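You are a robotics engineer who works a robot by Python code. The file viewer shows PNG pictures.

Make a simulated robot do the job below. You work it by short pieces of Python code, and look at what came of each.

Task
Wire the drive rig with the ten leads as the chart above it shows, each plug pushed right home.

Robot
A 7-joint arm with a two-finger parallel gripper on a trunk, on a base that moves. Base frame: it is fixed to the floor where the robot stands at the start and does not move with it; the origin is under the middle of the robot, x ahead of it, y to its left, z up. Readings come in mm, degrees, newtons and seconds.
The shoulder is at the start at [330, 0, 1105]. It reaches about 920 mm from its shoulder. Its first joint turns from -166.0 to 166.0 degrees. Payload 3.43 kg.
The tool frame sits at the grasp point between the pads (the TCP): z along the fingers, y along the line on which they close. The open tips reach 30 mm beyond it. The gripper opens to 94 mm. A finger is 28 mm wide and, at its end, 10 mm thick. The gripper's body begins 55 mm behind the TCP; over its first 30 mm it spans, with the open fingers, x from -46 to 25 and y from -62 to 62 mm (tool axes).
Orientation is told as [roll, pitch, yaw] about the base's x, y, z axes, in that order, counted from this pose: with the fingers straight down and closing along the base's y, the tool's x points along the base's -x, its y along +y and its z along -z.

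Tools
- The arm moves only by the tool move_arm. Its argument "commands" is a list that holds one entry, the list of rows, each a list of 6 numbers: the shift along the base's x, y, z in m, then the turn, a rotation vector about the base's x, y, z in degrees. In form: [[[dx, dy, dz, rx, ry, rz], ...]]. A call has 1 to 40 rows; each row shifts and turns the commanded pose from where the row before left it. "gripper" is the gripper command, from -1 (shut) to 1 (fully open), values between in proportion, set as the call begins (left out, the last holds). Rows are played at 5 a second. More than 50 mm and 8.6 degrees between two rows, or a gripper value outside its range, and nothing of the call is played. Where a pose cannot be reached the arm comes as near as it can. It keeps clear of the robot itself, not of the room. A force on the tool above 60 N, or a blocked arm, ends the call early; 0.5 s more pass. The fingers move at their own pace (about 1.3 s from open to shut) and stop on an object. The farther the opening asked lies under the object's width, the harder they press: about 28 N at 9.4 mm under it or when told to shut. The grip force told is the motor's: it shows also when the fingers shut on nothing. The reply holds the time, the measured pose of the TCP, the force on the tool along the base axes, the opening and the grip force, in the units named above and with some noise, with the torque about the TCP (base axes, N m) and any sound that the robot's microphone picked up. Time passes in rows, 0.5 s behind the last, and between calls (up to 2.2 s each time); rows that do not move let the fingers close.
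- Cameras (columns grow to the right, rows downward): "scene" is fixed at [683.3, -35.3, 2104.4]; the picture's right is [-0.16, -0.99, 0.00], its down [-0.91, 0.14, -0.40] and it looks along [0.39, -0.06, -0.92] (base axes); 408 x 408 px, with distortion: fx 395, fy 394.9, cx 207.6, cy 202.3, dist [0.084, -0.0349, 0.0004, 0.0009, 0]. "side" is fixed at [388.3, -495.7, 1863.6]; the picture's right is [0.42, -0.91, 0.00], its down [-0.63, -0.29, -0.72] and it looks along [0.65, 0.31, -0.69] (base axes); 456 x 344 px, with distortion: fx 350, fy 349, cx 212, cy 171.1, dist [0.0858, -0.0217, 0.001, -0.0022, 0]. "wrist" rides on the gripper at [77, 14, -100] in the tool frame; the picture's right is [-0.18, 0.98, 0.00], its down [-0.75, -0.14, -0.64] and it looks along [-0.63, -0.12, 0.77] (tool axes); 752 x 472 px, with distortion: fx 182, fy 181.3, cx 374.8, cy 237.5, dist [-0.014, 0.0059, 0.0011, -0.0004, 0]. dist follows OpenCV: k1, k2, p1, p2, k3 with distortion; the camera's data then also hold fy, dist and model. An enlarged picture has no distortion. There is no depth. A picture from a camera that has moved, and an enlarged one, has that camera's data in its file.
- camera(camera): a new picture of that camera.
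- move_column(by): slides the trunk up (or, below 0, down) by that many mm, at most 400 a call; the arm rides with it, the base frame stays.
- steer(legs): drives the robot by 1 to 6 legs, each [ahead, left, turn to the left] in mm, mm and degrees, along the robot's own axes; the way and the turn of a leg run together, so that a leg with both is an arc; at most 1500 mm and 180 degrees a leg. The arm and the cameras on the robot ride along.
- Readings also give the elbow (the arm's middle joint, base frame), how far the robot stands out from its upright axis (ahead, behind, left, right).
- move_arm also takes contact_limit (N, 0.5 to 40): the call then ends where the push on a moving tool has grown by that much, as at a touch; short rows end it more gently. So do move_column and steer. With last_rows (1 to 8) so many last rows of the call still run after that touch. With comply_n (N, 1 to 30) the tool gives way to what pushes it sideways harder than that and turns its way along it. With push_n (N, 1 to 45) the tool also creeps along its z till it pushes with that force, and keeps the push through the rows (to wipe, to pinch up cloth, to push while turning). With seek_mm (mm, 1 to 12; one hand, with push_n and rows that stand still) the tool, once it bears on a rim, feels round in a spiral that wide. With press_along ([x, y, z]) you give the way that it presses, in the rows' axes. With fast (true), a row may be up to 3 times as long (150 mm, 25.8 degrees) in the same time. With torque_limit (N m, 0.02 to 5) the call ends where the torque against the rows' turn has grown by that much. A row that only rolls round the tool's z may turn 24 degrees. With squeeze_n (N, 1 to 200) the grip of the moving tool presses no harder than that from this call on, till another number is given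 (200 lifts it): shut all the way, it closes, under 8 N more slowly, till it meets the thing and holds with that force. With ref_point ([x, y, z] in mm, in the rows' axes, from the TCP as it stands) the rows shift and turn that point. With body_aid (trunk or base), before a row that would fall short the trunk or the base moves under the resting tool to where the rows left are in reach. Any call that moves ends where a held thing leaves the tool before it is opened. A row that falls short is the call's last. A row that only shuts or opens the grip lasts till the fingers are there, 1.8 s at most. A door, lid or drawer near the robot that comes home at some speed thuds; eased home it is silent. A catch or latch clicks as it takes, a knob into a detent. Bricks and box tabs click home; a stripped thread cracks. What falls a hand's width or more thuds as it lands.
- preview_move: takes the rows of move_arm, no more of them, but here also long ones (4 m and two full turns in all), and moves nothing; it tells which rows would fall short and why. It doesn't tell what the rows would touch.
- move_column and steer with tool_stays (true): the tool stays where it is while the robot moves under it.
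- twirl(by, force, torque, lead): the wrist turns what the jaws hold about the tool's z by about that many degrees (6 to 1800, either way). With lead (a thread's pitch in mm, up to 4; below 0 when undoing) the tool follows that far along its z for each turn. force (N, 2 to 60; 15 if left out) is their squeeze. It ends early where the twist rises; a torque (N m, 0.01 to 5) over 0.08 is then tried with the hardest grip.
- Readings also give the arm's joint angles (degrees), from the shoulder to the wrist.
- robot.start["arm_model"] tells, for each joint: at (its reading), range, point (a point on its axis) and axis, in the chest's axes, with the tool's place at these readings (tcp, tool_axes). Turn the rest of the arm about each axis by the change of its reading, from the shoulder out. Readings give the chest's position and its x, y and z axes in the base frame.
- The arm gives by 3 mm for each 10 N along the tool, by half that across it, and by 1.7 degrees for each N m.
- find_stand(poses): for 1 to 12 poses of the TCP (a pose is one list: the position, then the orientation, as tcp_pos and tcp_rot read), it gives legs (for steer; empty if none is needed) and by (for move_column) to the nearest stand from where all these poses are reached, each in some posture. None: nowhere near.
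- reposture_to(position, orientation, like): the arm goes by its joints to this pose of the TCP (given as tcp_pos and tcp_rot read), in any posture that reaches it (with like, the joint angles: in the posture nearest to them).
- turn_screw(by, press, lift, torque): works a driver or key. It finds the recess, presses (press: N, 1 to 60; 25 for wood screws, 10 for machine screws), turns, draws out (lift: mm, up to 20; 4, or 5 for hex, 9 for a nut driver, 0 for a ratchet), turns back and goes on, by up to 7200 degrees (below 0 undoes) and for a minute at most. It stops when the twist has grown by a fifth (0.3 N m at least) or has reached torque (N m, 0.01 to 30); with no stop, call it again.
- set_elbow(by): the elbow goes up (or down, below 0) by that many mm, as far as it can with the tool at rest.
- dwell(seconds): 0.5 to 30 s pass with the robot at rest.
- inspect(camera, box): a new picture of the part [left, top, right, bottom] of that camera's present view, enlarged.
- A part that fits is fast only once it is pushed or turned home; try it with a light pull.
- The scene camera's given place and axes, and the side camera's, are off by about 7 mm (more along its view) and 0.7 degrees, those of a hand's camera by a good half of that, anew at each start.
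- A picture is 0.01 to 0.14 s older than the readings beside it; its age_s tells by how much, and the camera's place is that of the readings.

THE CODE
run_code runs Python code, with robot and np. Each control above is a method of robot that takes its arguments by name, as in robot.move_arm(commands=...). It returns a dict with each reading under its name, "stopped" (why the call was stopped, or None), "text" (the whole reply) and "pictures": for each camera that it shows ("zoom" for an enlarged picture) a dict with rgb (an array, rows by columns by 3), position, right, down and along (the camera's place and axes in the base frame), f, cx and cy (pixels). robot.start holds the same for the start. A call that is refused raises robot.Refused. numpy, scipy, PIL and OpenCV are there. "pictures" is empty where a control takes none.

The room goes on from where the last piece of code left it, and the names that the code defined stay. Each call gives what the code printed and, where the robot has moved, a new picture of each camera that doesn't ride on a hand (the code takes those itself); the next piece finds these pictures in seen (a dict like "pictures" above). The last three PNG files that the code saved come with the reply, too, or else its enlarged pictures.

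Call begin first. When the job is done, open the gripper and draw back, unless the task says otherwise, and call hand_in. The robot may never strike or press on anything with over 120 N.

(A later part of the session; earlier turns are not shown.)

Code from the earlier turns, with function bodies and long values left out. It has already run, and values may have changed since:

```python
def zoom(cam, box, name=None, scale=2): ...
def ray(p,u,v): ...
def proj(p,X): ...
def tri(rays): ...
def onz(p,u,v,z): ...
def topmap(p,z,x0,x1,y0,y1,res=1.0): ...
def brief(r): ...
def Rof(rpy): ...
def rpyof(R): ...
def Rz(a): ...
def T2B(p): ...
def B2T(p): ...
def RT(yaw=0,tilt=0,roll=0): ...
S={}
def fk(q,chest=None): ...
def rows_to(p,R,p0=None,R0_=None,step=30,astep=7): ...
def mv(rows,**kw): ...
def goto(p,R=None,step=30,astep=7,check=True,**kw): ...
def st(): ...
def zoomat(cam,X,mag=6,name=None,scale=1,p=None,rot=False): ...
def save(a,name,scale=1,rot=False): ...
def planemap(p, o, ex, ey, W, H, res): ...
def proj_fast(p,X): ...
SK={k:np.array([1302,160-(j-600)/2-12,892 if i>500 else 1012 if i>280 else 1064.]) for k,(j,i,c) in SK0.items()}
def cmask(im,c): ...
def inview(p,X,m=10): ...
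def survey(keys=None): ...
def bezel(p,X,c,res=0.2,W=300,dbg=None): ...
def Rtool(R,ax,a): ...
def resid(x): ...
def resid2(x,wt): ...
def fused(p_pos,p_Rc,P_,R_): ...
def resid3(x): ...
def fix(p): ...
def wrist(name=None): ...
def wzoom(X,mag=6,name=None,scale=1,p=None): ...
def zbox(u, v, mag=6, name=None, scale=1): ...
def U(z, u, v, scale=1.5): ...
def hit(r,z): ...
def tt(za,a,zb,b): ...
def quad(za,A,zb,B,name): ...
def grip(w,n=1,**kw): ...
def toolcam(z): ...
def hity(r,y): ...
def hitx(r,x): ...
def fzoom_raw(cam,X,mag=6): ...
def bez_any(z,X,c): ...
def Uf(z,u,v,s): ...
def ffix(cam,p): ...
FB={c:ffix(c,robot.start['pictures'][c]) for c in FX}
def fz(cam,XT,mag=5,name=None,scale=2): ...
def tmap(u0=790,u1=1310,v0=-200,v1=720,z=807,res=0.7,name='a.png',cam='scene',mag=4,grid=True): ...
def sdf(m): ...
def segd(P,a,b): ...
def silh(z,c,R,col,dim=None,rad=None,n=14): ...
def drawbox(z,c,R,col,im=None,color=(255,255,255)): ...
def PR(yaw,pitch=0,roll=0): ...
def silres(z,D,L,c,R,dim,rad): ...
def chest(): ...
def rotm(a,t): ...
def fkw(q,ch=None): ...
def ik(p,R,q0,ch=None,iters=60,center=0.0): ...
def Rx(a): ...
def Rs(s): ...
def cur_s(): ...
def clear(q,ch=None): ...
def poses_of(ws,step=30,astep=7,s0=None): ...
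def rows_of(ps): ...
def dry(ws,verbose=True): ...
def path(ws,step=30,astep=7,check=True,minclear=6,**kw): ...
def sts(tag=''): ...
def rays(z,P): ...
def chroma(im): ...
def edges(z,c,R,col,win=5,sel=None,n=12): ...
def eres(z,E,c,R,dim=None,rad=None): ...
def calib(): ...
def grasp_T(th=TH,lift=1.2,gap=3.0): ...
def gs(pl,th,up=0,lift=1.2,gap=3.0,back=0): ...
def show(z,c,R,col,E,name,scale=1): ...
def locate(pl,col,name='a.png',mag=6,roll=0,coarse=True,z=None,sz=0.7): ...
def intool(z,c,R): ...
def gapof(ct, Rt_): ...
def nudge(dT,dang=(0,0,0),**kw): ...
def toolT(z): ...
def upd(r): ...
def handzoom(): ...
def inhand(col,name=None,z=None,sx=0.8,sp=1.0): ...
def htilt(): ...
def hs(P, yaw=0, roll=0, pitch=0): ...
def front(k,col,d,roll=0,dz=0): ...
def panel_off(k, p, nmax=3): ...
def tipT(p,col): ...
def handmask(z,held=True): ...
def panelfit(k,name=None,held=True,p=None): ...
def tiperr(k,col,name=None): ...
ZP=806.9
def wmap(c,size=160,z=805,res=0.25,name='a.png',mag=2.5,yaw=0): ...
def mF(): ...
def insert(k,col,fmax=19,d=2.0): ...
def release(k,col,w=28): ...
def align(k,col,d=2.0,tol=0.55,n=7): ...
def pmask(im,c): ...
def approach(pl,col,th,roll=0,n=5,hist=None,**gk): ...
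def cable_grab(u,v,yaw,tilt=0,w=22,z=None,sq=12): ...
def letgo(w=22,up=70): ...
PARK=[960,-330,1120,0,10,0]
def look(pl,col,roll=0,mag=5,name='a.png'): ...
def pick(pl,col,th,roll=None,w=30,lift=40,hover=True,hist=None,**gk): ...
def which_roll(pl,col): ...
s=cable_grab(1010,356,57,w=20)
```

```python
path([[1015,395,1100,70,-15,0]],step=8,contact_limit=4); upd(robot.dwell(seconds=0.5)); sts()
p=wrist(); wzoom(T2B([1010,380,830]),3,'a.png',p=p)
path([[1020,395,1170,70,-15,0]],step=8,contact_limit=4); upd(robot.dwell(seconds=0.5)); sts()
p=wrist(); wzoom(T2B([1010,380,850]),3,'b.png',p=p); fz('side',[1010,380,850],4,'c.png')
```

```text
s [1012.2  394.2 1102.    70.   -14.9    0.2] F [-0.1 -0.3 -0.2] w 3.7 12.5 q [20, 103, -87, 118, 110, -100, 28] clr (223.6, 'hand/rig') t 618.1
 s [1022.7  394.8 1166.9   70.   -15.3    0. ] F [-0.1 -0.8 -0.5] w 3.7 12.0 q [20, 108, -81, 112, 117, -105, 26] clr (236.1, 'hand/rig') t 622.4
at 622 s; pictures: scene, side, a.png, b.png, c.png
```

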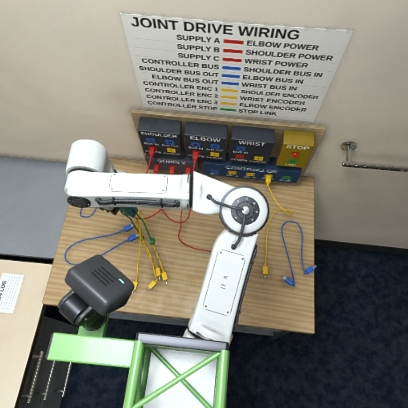

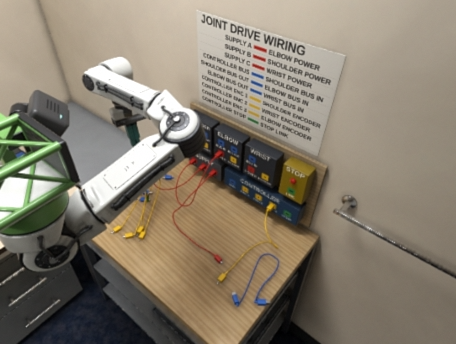

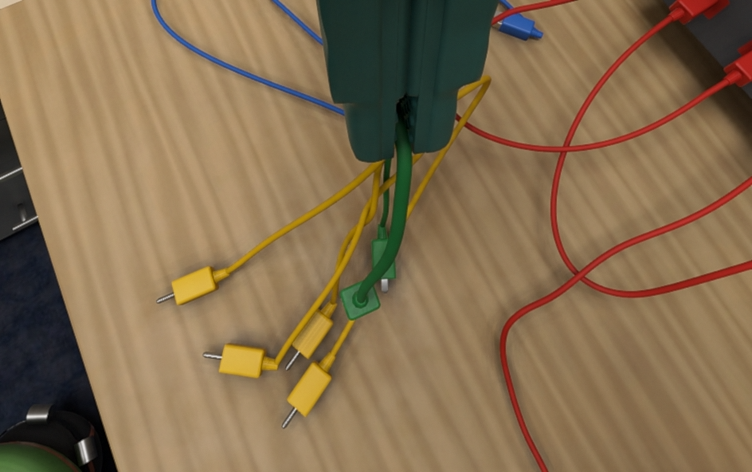

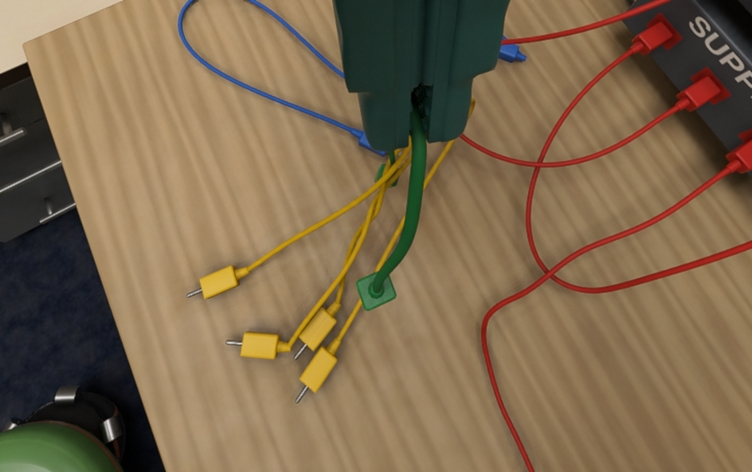

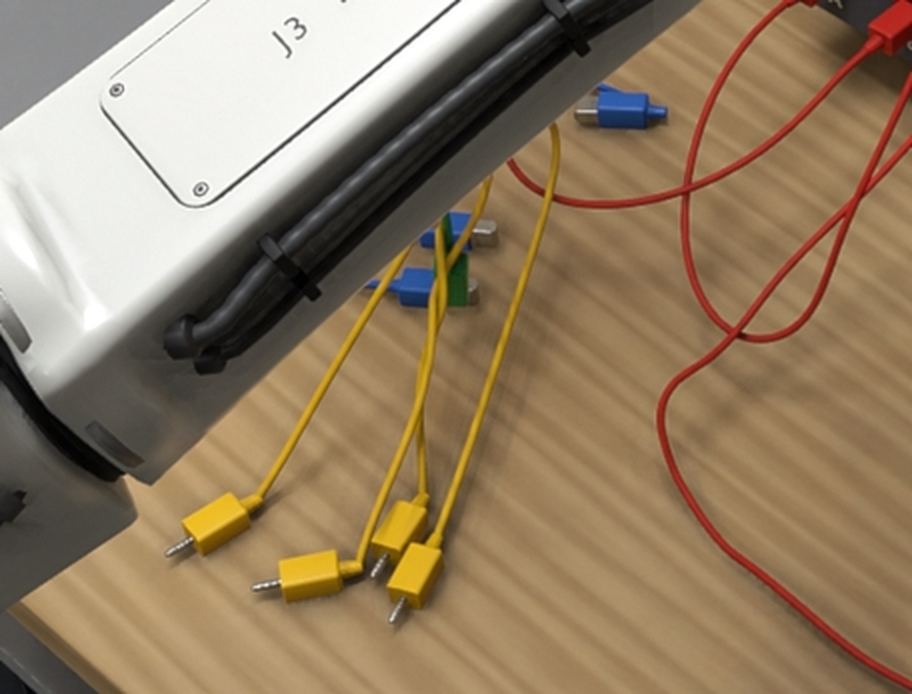

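```python
def jiggle(d,n=3):
    d=T2B(d)/1000; mv([[*d,0,0,0],[*-d,0,0,0]]*n+[[0]*6]*5)
s=cur_s(); path([s+[0,-15,20,0,0,0]],step=8,contact_limit=4)
jiggle([0,-15,-28]); upd(robot.dwell(seconds=1)); sts()
p=wrist(); wzoom(T2B([1010,380,850]),3,'b.png',p=p); fz('side',[1010,380,850],4,'c.png')
```

```text
s [1019.9  380.7 1187.1   69.9  -15.3    0.1] F [ 0.2  0.1 -0.9] w 3.7 12.0 q [22, 110, -79, 113, 119, -106, 25] clr (247.0, 'hand/rig') t 627.3
at 627 s; pictures: scene, side, b.png, c.png
```

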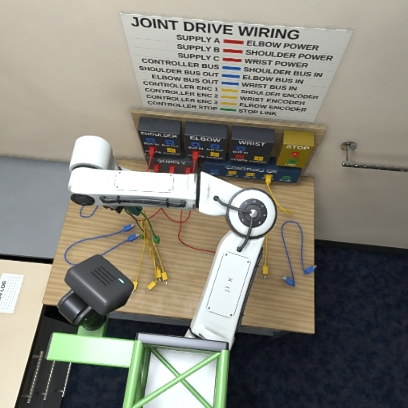

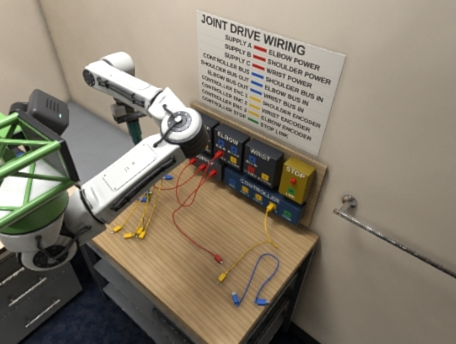

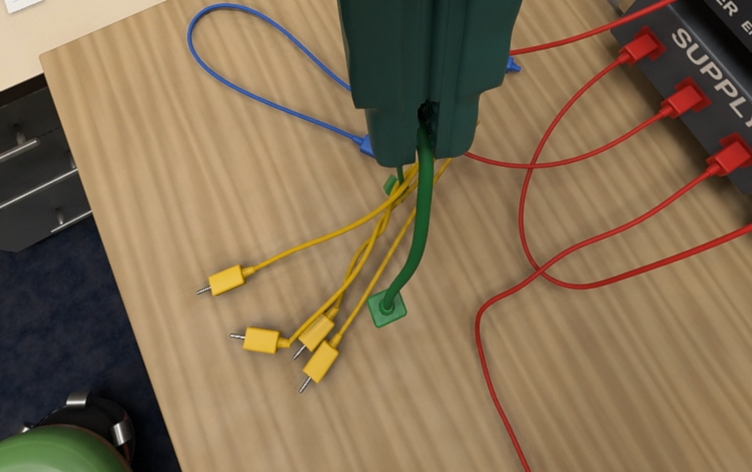

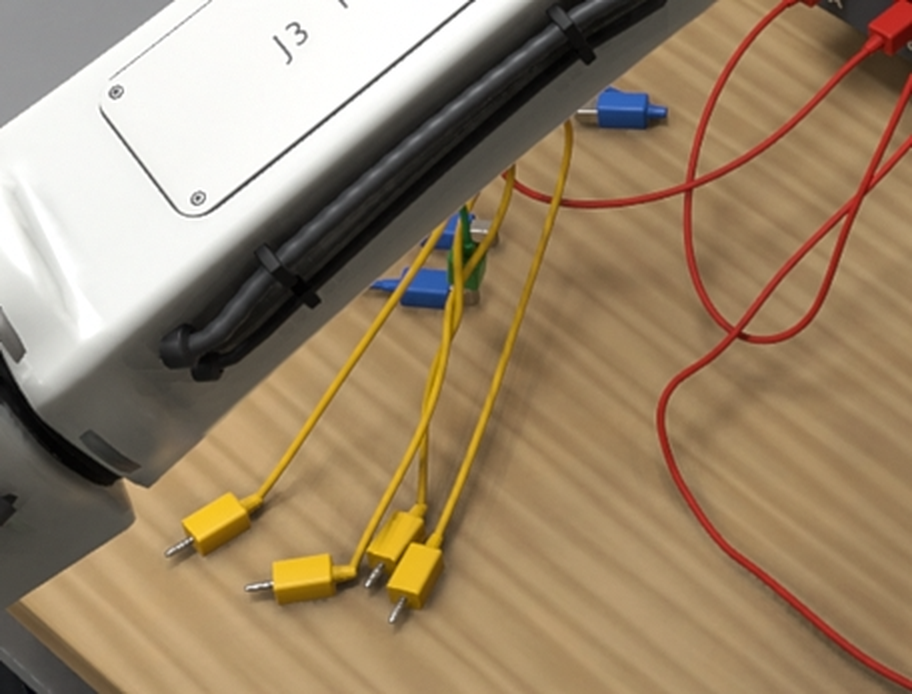

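```python
s=cur_s(); path([[1015,370,1195,70,3,0]],step=8,astep=4); upd(robot.dwell(seconds=0.5))
p=wrist(); wzoom(T2B([1025,385,880]),5,'a.png',p=p)
jiggle([0,0,-45],4); upd(robot.dwell(seconds=1)); sts()
p=wrist(); wzoom(T2B([1025,385,860]),4,'b.png',p=p); fz('side',[1010,380,850],4,'c.png')
```

```text
s [1015.7  367.9 1196.8   70.     3.1    0.1] F [-0.  -0.2 -0.3] w 3.7 12.4 q [34, 105, -70, 124, 112, -94, 25] clr (267.0, 'hand/rig') t 633.0
at 633 s; pictures: scene, side, a.png, b.png, c.png
```

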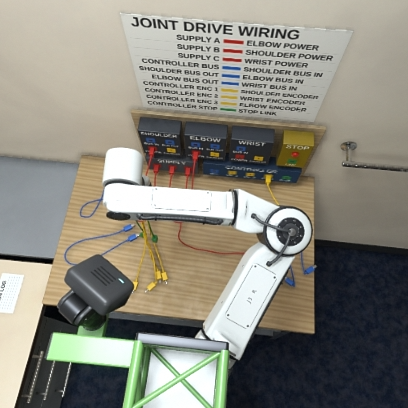

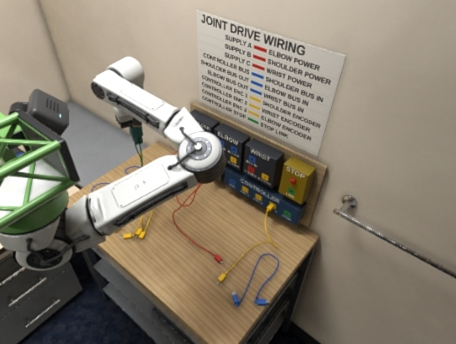

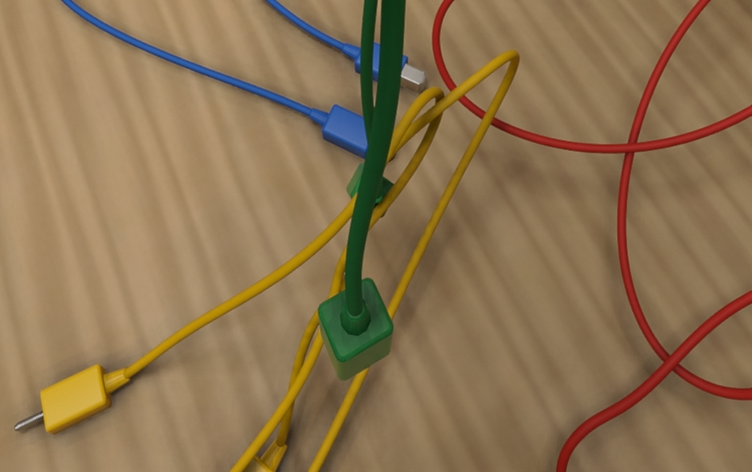

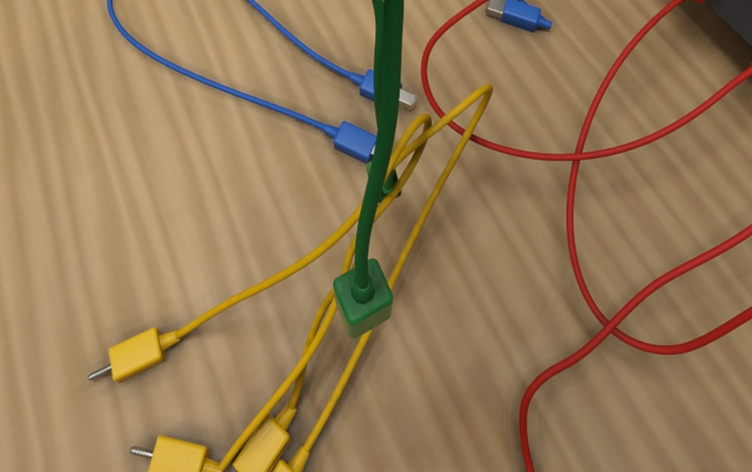

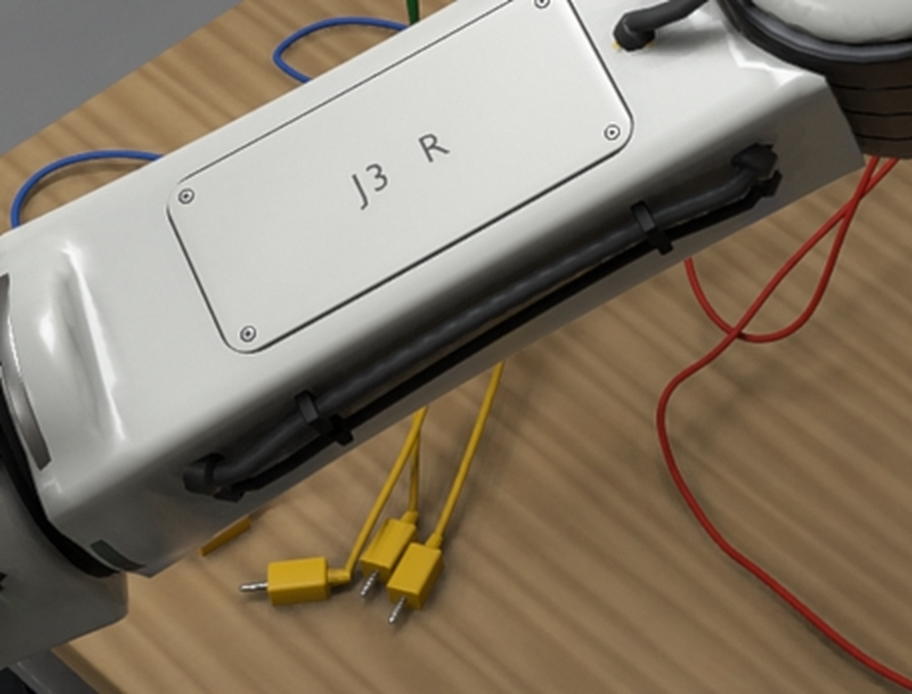

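```python
path([[1035,320,1225,70,3,0]],step=6,contact_limit=4); upd(robot.dwell(seconds=0.5))
p=wrist(); wzoom(T2B([1025,350,880]),4,'a.png',p=p)
jiggle([15,0,-35],3); upd(robot.dwell(seconds=1)); sts()
p=wrist(); wzoom(T2B([1025,350,860]),3,'b.png',p=p); fz('scene',[1010,340,850],4,'c.png')
```

```text
s [1034.9  326.6 1225.1   70.     3.1    0.1] F [-0.4 -0.2 -0.5] w 3.7 11.9 q [39, 106, -66, 120, 115, -98, 18] clr (254.3, 'hand/wall') t 640.0
at 640 s; pictures: scene, side, a.png, b.png, c.png
```

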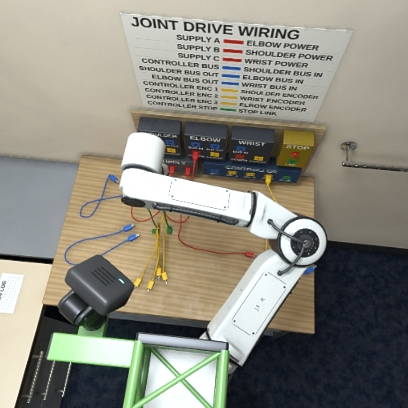

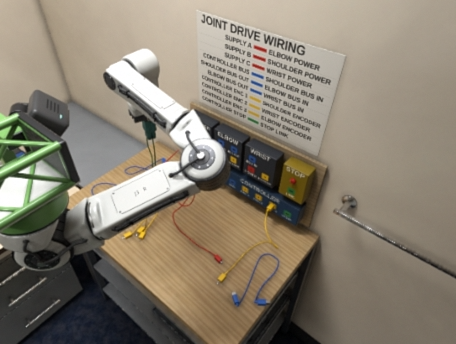

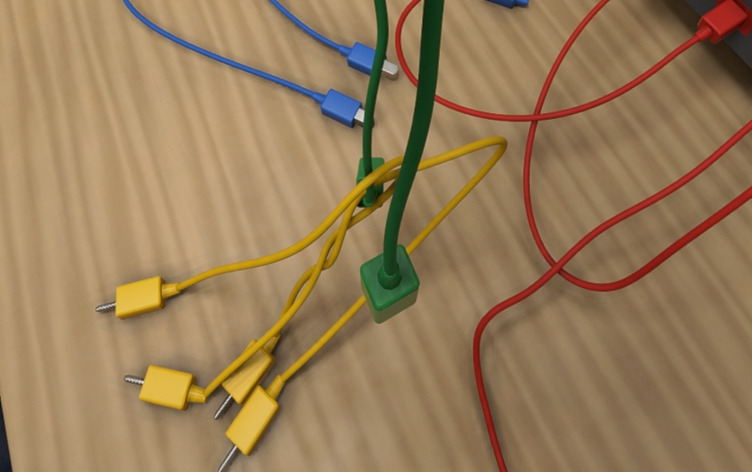

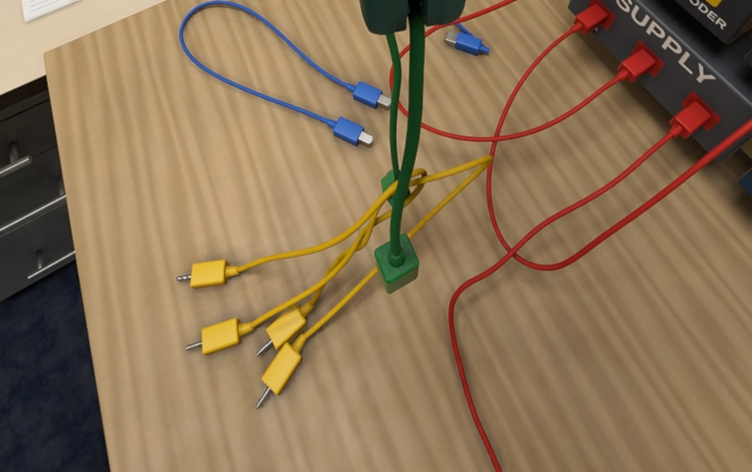

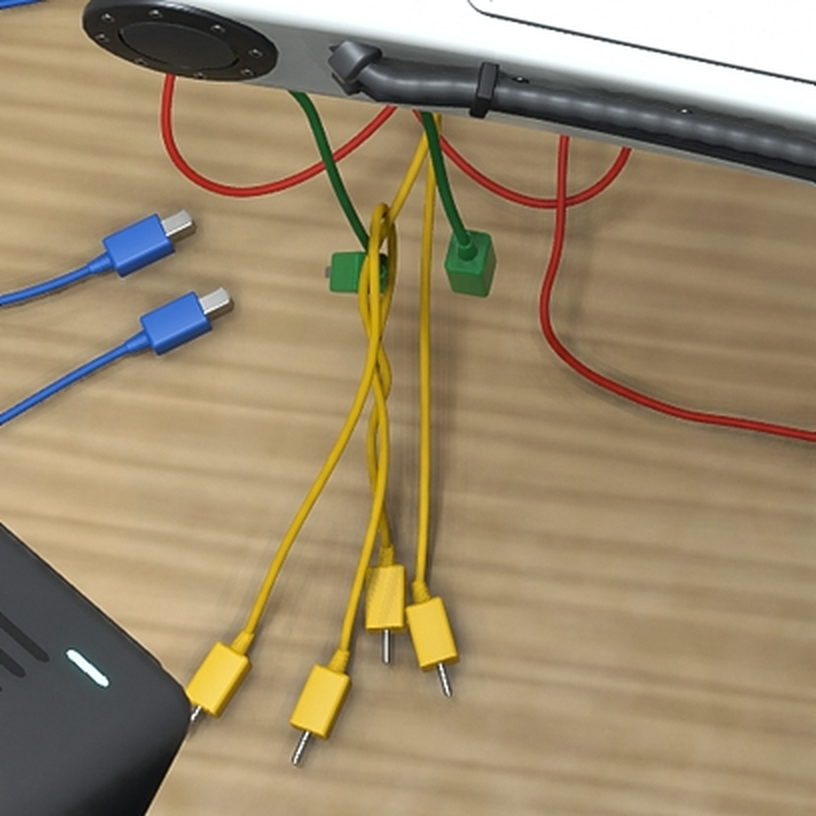

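```python
path([[1055,345,1265,70,5,0]],step=6,contact_limit=4); upd(robot.dwell(seconds=0.5))
p=wrist(); wzoom(T2B([1040,350,930]),4,'a.png',p=p)
jiggle([20,20,-35],3); upd(robot.dwell(seconds=1)); sts()
p=wrist(); wzoom(T2B([1025,350,860]),3,'b.png',p=p); fz('scene',[1010,340,850],4,'c.png')
```

```text
s [1054.2  342.8 1266.3   70.     5.    -0.1] F [ 0.1 -1.3 -0.5] w 3.7 12.4 q [35, 109, -64, 113, 117, -100, 16] clr (235.7, 'hand/wall') t 646.4
at 646 s; pictures: scene, side, a.png, b.png, c.png
```

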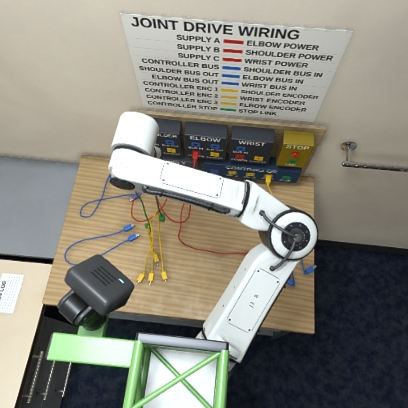

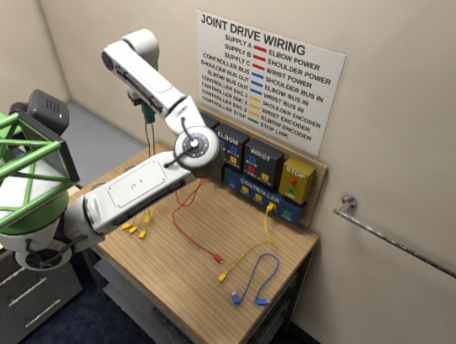

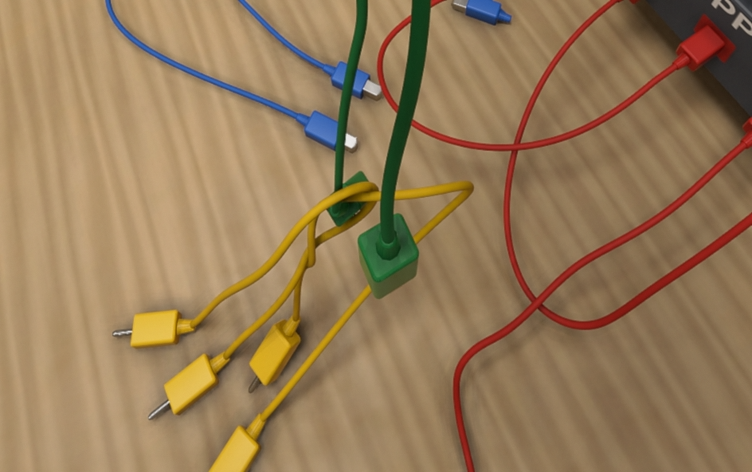

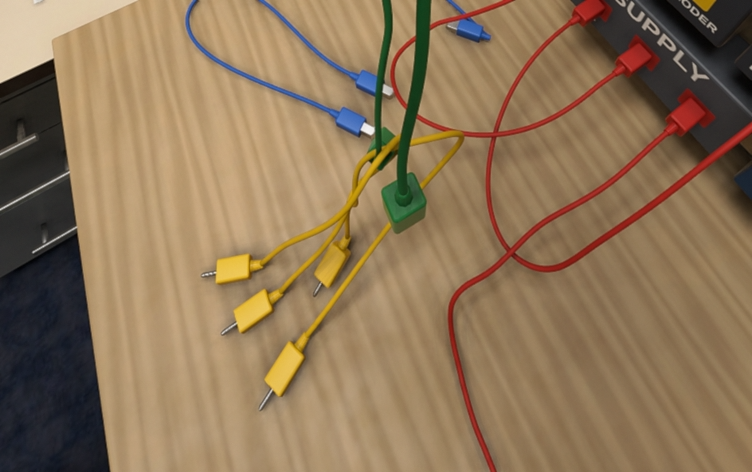

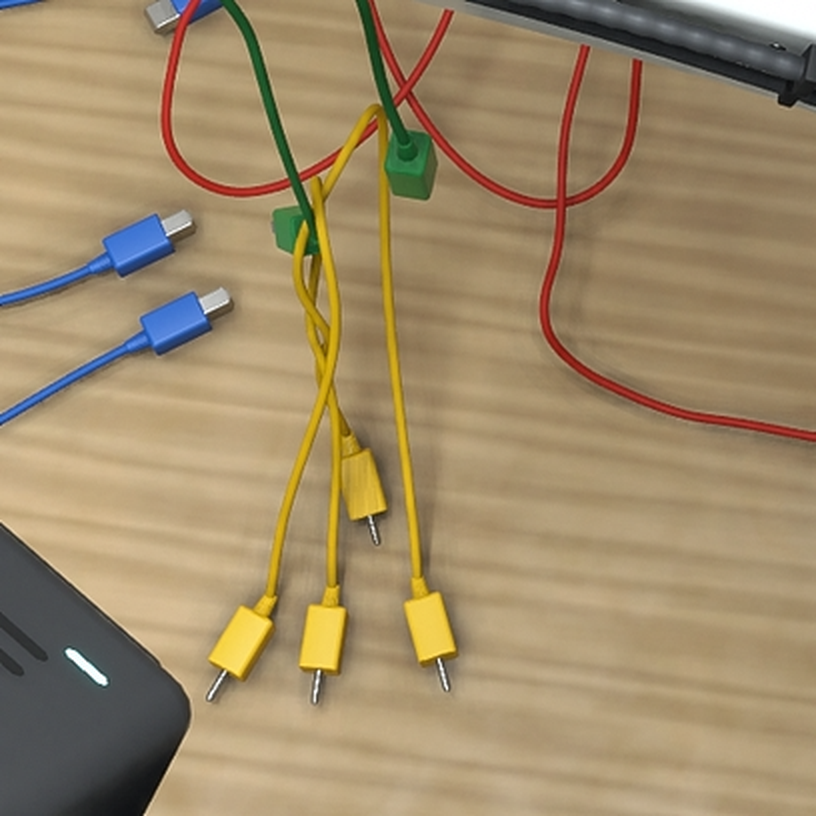

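```python
path([[1055,350,1140,70,0,0]],step=10,contact_limit=4); upd(robot.dwell(seconds=0.5))
path([[1020,410,1080,70,0,0],[960,500,960,60,0,0],[905,570,860,50,0,0],[895,580,836,50,0,0]],step=10,astep=4,contact_limit=5); sts()
letgo(w=26)
path([[950,300,1050,30,10,0],[1000,0,1100,0,15,0],PARK]); tmap(800,1200,150,700,res=0.45,mag=5)
```

```text
s [893.1 581.6 837.8  50.2   0.1  -0.3] F [-0.3 -1.1  0.3] w 3.7 12.0 q [-5, 75, -110, 112, 68, -78, 71] clr (89.0, 'hand/table') t 670.0
Traceback (most recent call last):
  File "code87", line 5, in <module>
    path([[950,300,1050,30,10,0],[1000,0,1100,0,15,0],PARK]); tmap(800,1200,150,700,res=0.45,mag=5)
    ~~~~^^^^^^^^^^^^^^^^^^^^^^^^^^^^^^^^^^^^^^^^^^^^^^^^^^^^
  File "code26", line 44, in path
    if not ok: raise RuntimeError('preview: '+t)
               ^^^^^^^^^^^^^^^^^^^^^^^^^^^^^^^^^
RuntimeError: preview: would fall short: row 3, 4, 5, 6, 7, 8, 9 (row 3: joint 4, 6 at its end (1 is at the shoulder); short by 83.0 mm and 6.0 degrees; another posture of the arm reaches the last pose; with body_aid the robot looks for a place from which the rows are in reach)
at 672 s; pictures: scene, side
```

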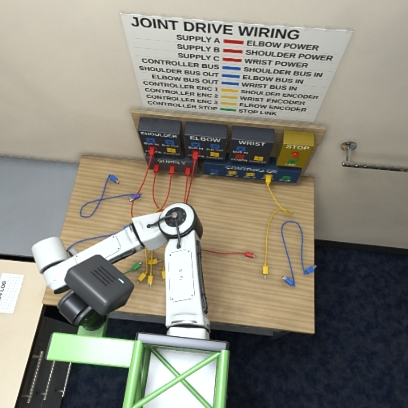

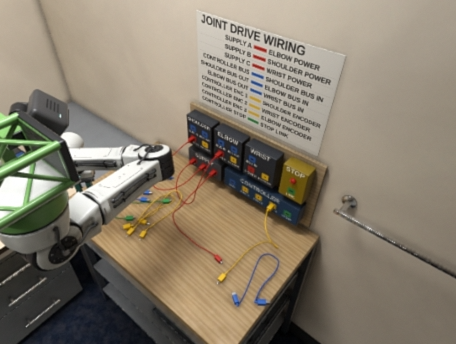

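```python
path([[990,520,1040,45,5,0],[1060,300,1110,30,15,0],[1050,0,1120,0,15,0],PARK]); tmap(800,1200,150,700,res=0.45,mag=5); print(B2T(S['r']['chest position']))
tmap(940,1120,260,460,res=0.2,mag=6,name='b.png',cam='side')
```

```text
[ 624.71  192.81 1248.1 ]
at 680 s; pictures: scene, side, a.png, b.png
```

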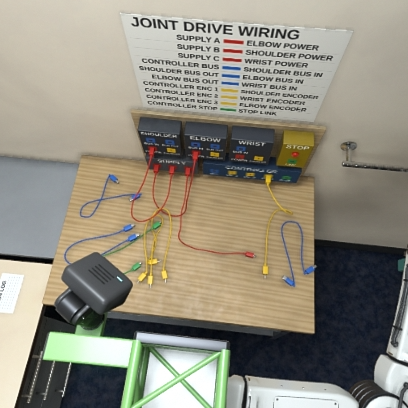

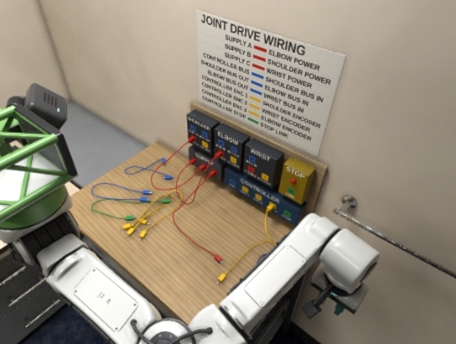

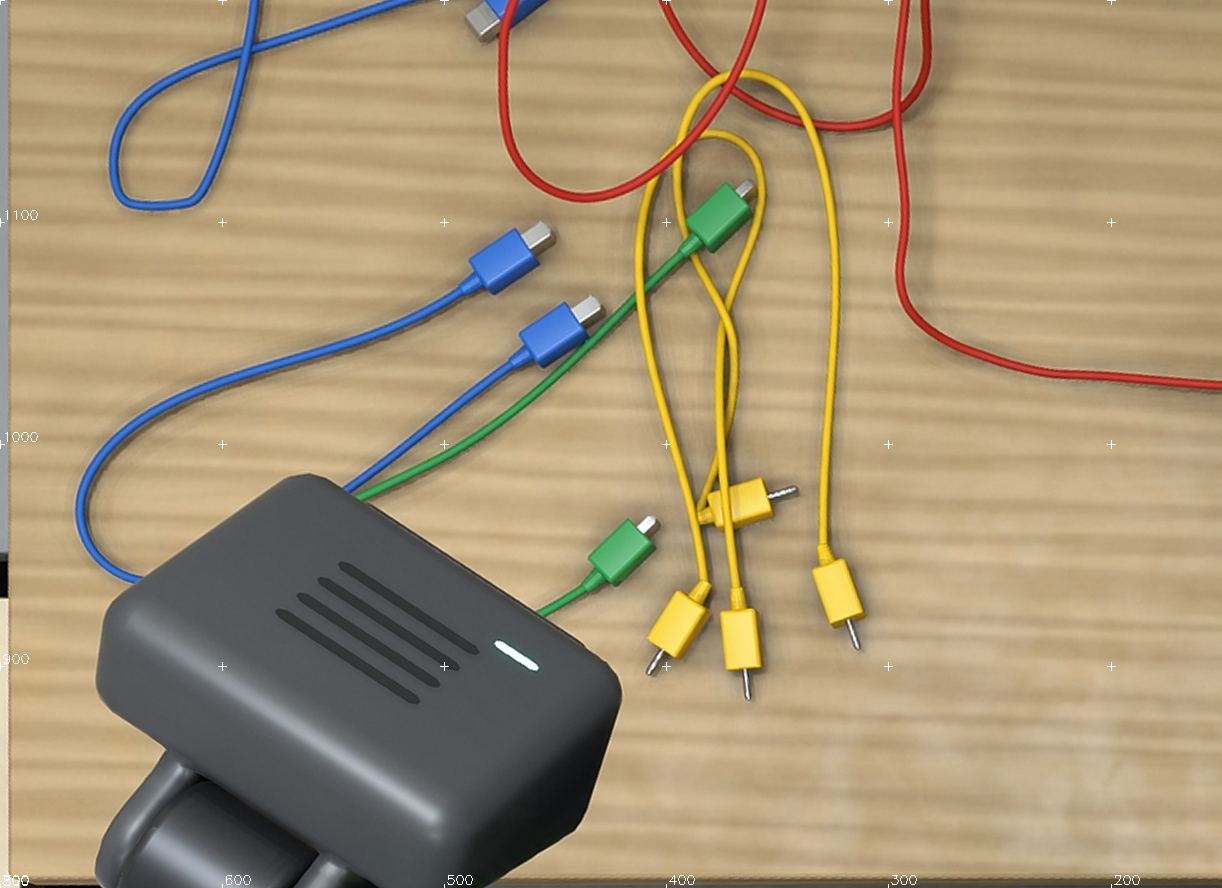

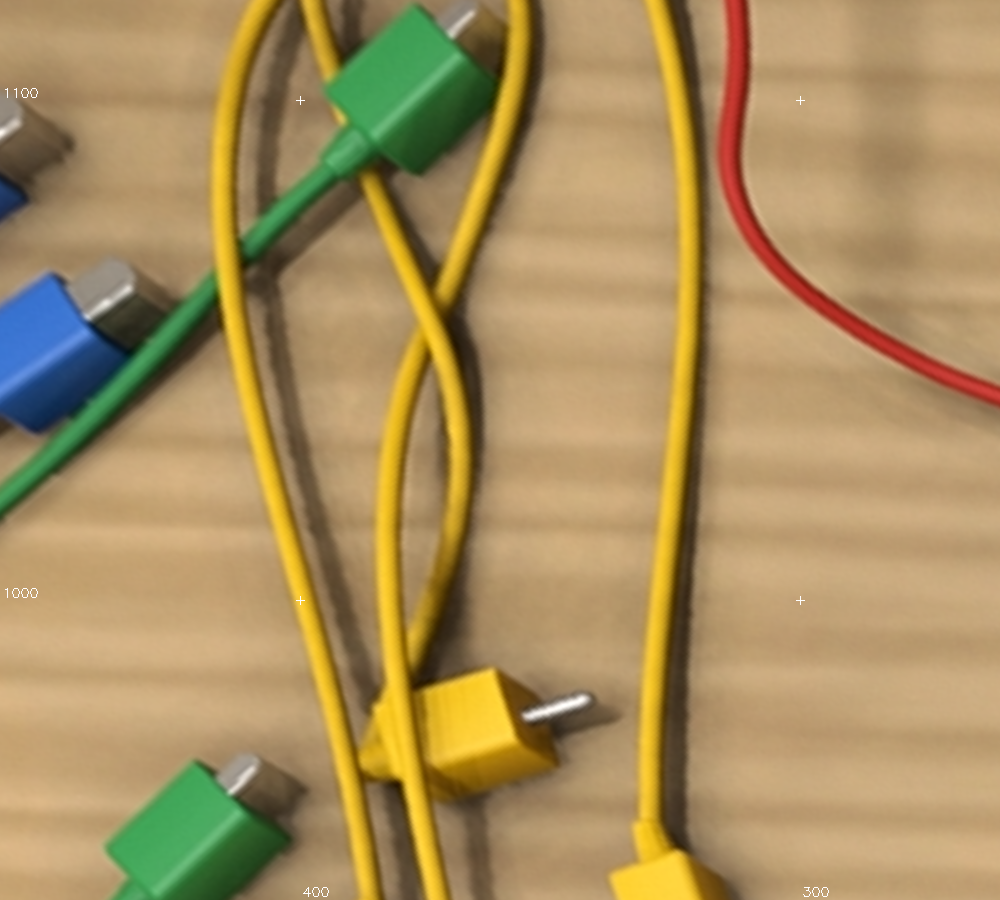

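```python
X,e=tri([ray(FB['scene'],344,164),ray(FB['side'],336,210)]); print('rail end',B2T(X),e)
tg,Rg=grasp_T(36,1.2,3.6); S['ht']=(-Rg.T@tg,Rg.T)
for k in ['stop','link','bus','sh_in','wr_in']:
    print(k); dry([hs([1100,SK[k][1],1050],20,0),hs([1150,SK[k][1],1050],0,90),front(k,'g',20,90),front(k,'g',-9,90)])
pl=(952,418,-48); th=36
W_=[[1050,0,1120,0,15,0],[1060,300,1080,-10,15,0],gs(pl,th,100)]
dry(W_+[gs(pl,th,0)])
```

```text
rail end [1287.5  -203.72 1028.51] [1.95, 1.95]
stop
dry: q [41, 52, -1, 32, 90, -94, -6] err 50.8 clear (51.2, 'hand/table') | would fall short: row 9, 10 (row 9: the arm is stretched; short by 39.0 mm and 0.0 degrees; the last pose is in reach with the trunk moved by -150.0 mm; with body_aid the robot looks for a place from which the rows are in reach)
link
dry: q [42, 63, -9, 25, 98, -92, -2] err 0.8 clear (50.4, 'hand/rail') | every row is in reach
bus
dry: q [49, 37, -52, 69, 116, -56, 4] err 0.0 clear (30.1, 'hand/rig') | every row is in reach
sh_in
dry: q [46, 52, -83, 102, 71, -13, 72] err 2.1 clear (30.1, 'hand/rig') | every row is in reach
wr_in
dry: q [59, 47, -53, 84, 114, -57, 27] err 0.0 clear (30.1, 'hand/rig') | every row is in reach
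dry: q [4, 66, -119, 118, 50, -114, 171] err 10.0 clear (44.7, 'hand/table') | would fall short: row 8, 9 (row 8: joint 6, 7 at its end (1 is at the shoulder); short by 18.0 mm and 4.0 degrees; another posture of the arm reaches the last pose; with body_aid the robot looks for a place from which the rows are in reach)
at 680 s; pictures: scene, side
```

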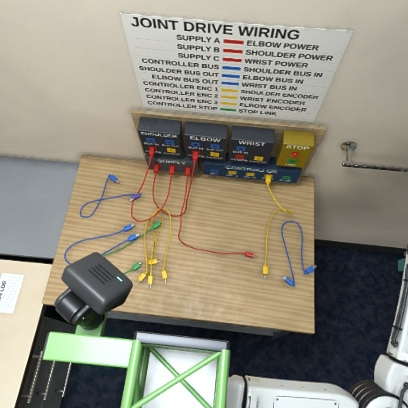

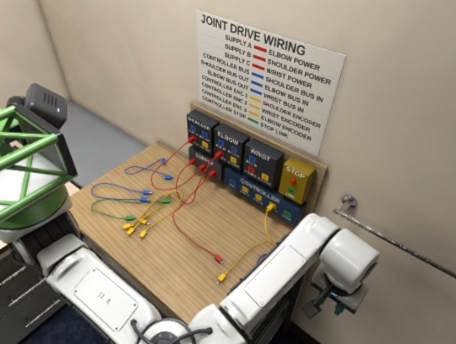

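```python
def vpick(pl,col,flip=False,w=30,lift=30,look_=True):
    # straight-down grasp of a plug body; flip: hand turned half round
    if abs(S['r']['grip_width']-w)>2: grip(w)
    def pose(pl,up):
        s=gs(np.r_[pl[:3],ZP],0,up); s[3]+=flip; return s
    path([pose(pl,70),pose(pl,45)],step=20); upd(robot.dwell(seconds=0.5))
    if look_:
        roll,x=which_roll(pl,col); x,sc=locate(x[:3],col,roll=roll,mag=5); print('vpick',x,sc)
        if sc[0]<0.5 and np.linalg.norm(x[:2]-np.array(pl[:2]))<8: pl=x[:3]
    path([pose(pl,12)],step=12,check=False,contact_limit=5); upd(robot.dwell(seconds=0.5))
    d=pose(pl,0)[:3]-cur_s()[:3]; nudge(d+[0,0,0.7],contact_limit=4)
    wzoom(T2B([pl[0],pl[1],ZP]),5,'b.png')
    grip(0); upd(robot.dwell(seconds=0.5)); sts('vclosed')
    if not 11.5<S['r']['grip_width']<21: raise RuntimeError('width')
    s=cur_s(); S['vz']=s[2]; path([s+[0,0,lift,0,0,0]],step=10,check=False); return s
def vput(u,v,yaw,w=30,up=50):
    path([[u,v,S['vz']+25,yaw,0,0]],step=14,astep=5); path([[u,v,S['vz']+0.5,yaw,0,0]],step=6,contact_limit=4,check=False); sts('put')
    grip(w); s=cur_s(); path([s+[0,0,up,0,0,0]],check=False,step=15)
path([[1050,0,1120,20,10,0],[1020,300,1020,90,0,0]])
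s=vpick((951,418,-48),'g',flip=180)
path([[990,470,1000,110,0,0],[1020,470,1200,90,0,0]],step=12,contact_limit=4); sts()
wrist('c.png')
```

```text
rolls [(np.float64(0.3478524316991989), 0.17, 45, 0, array([951.63, 420.95, -45.28, 804.85])), (np.float64(0.9376306651728965), 0.38, 34, 90, array([954.64, 414.74, -45.17, 819.84]))]
vpick [951.69 420.85 -45.36 805.08] (np.float64(0.18), 45, 0.099)
vclosed s [952.2 420.2 830.  134.7  -0.4  -0.2] F [-0.6 -0.2 -0.3] w 14.6 28.2 q [25, 68, -115, 124, 58, -84, -29] clr (84.3, 'hand/table') t 694.5
 s [1018.8  471.1 1202.6   89.9    0.4    0.2] F [ 0.3  0.2 -0.3] w 14.6 28.2 q [15, 106, -74, 111, 111, -98, 10] clr (268.0, 'hand/rig') t 710.3
at 710 s; pictures: scene, side, a.png, b.png, c.png
```

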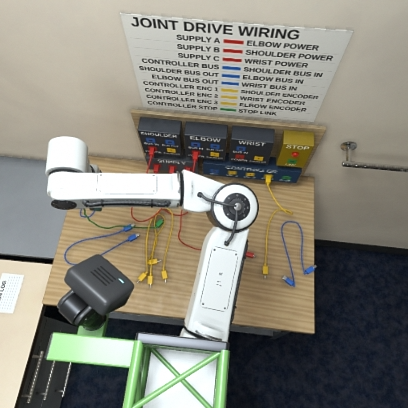

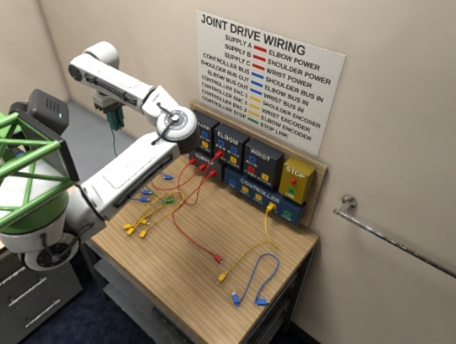

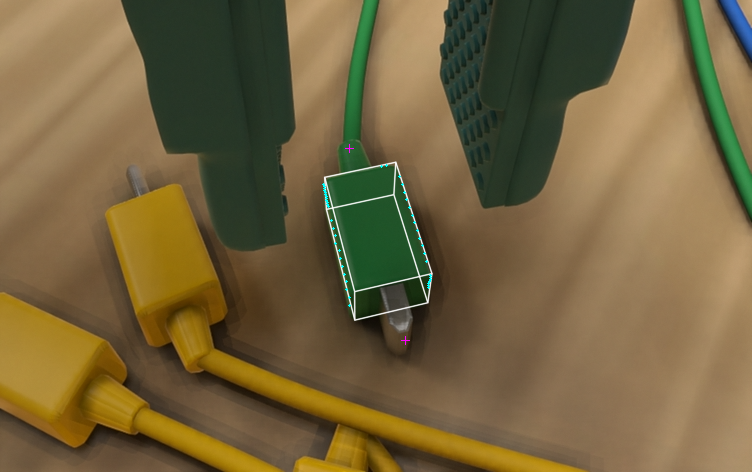

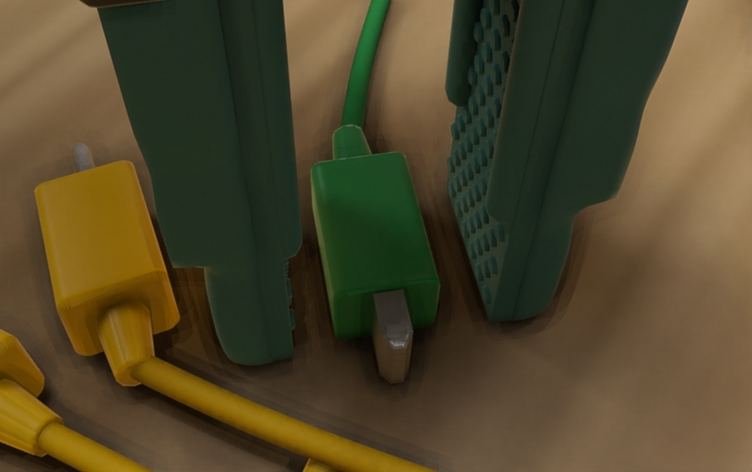

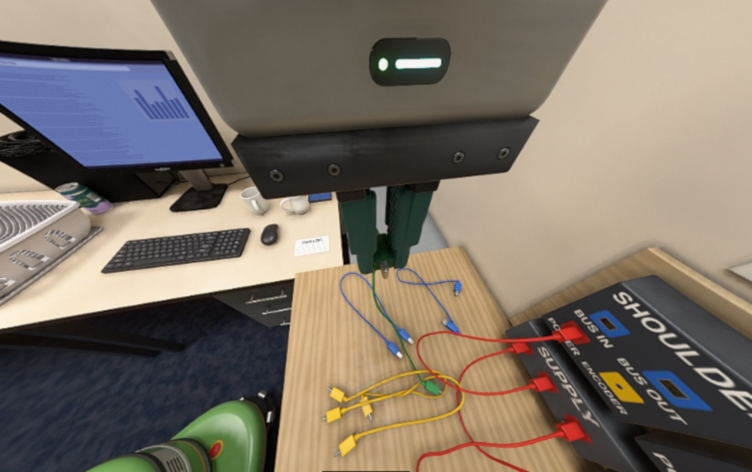

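```python
upd(robot.move_column(by=90,contact_limit=4)); upd(robot.dwell(seconds=0.5)); sts()
p=wrist(); wzoom(T2B([1060,420,820]),4,'a.png',p=p)
upd(robot.move_column(by=70,contact_limit=4)); upd(robot.dwell(seconds=1)); sts()
p=wrist(); wzoom(T2B([1040,440,850]),4,'b.png',p=p); fz('side',[1030,430,850],4,'c.png')
```

```text
s [1018.9  472.  1290.1   89.8    0.4    0.2] F [ 0.4 -1.2 -0.2] w 14.6 28.4 q [15, 106, -74, 111, 111, -98, 10] clr (271.5, 'wrist/wall') t 717.2
 s [1020.3  472.9 1361.5   89.8    0.3    0.2] F [-0.4 -0.  -0.6] w 14.6 27.3 q [15, 106, -74, 111, 111, -98, 10] clr (271.7, 'wrist/wall') t 723.6
at 724 s; pictures: scene, side, a.png, b.png, c.png
```

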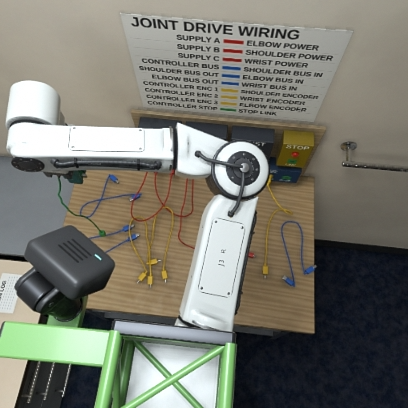

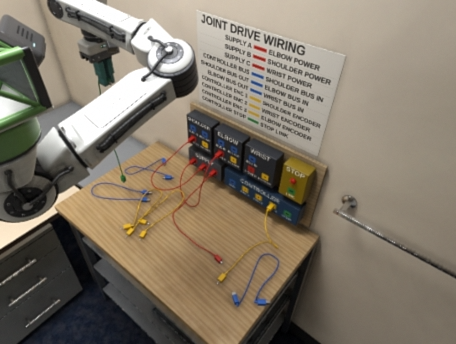

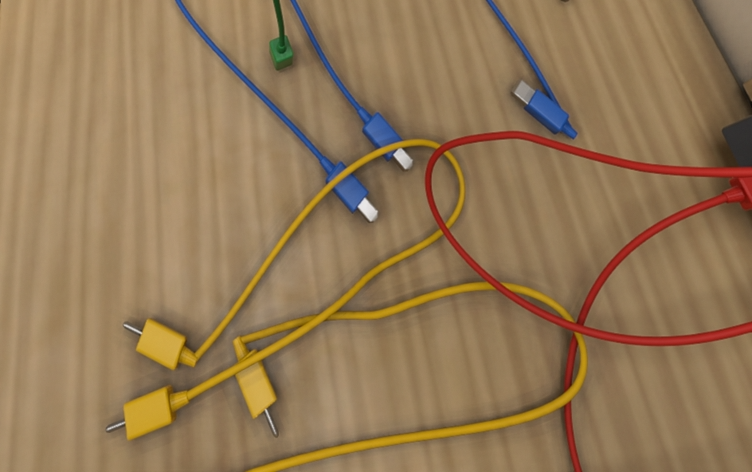

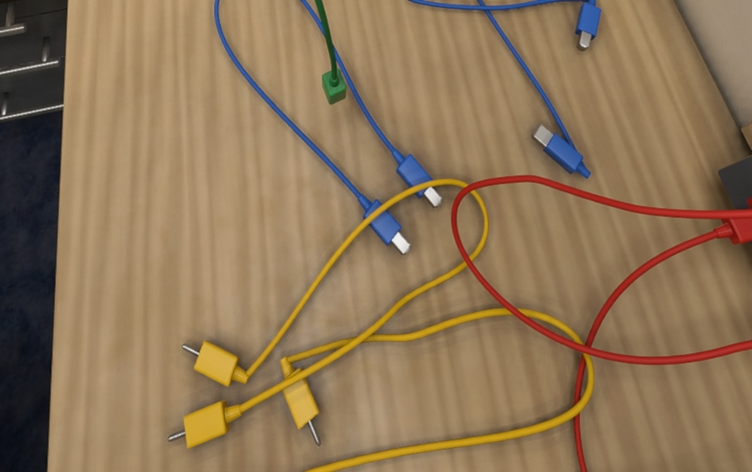

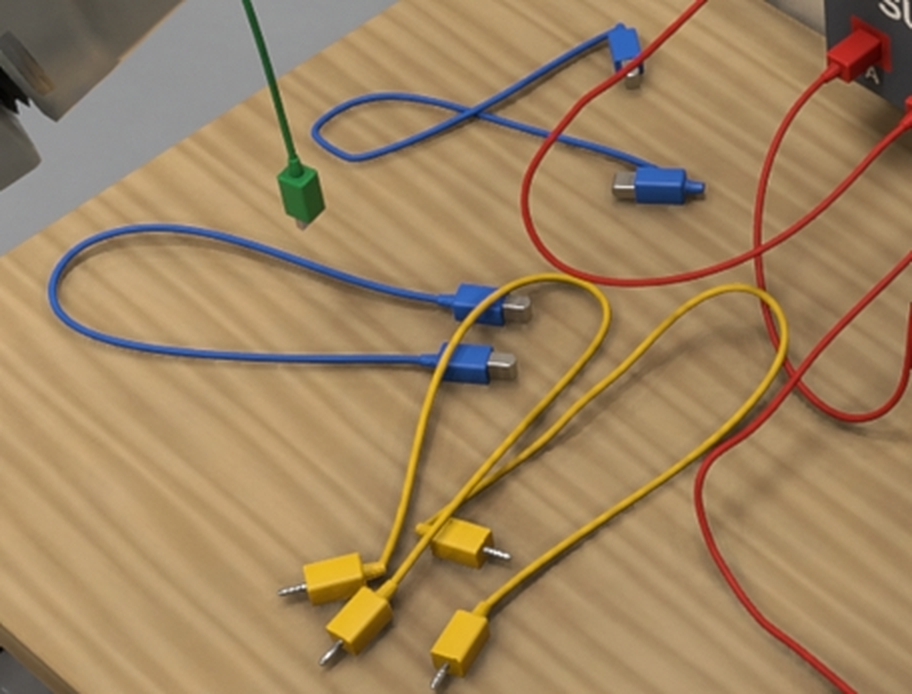

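```python
W_=[[1010,350,1360,120,0,0],[1000,230,1360,150,0,0]]
ok,c,t=dry(W_)
if ok:
    path(W_,step=14,astep=4); upd(robot.dwell(seconds=1.5)); sts()
    a=fz('scene',[980,250,860],3,'a.png',2); b=fz('side',[980,250,860],3,'b.png',2)
```

```text
dry: q [55, 104, -65, 132, 117, -99, -68] err 0.0 clear (260.4, 'hand/wall') | every row is in reach
 s [ 999.8  229.9 1359.6  150.1   -0.    -0.2] F [-0.9 -0.2  0.1] w 14.6 28.0 q [55, 103, -64, 132, 117, -99, -67] clr (260.8, 'hand/wall') t 729.1
at 730 s; pictures: scene, side, a.png, b.png
```

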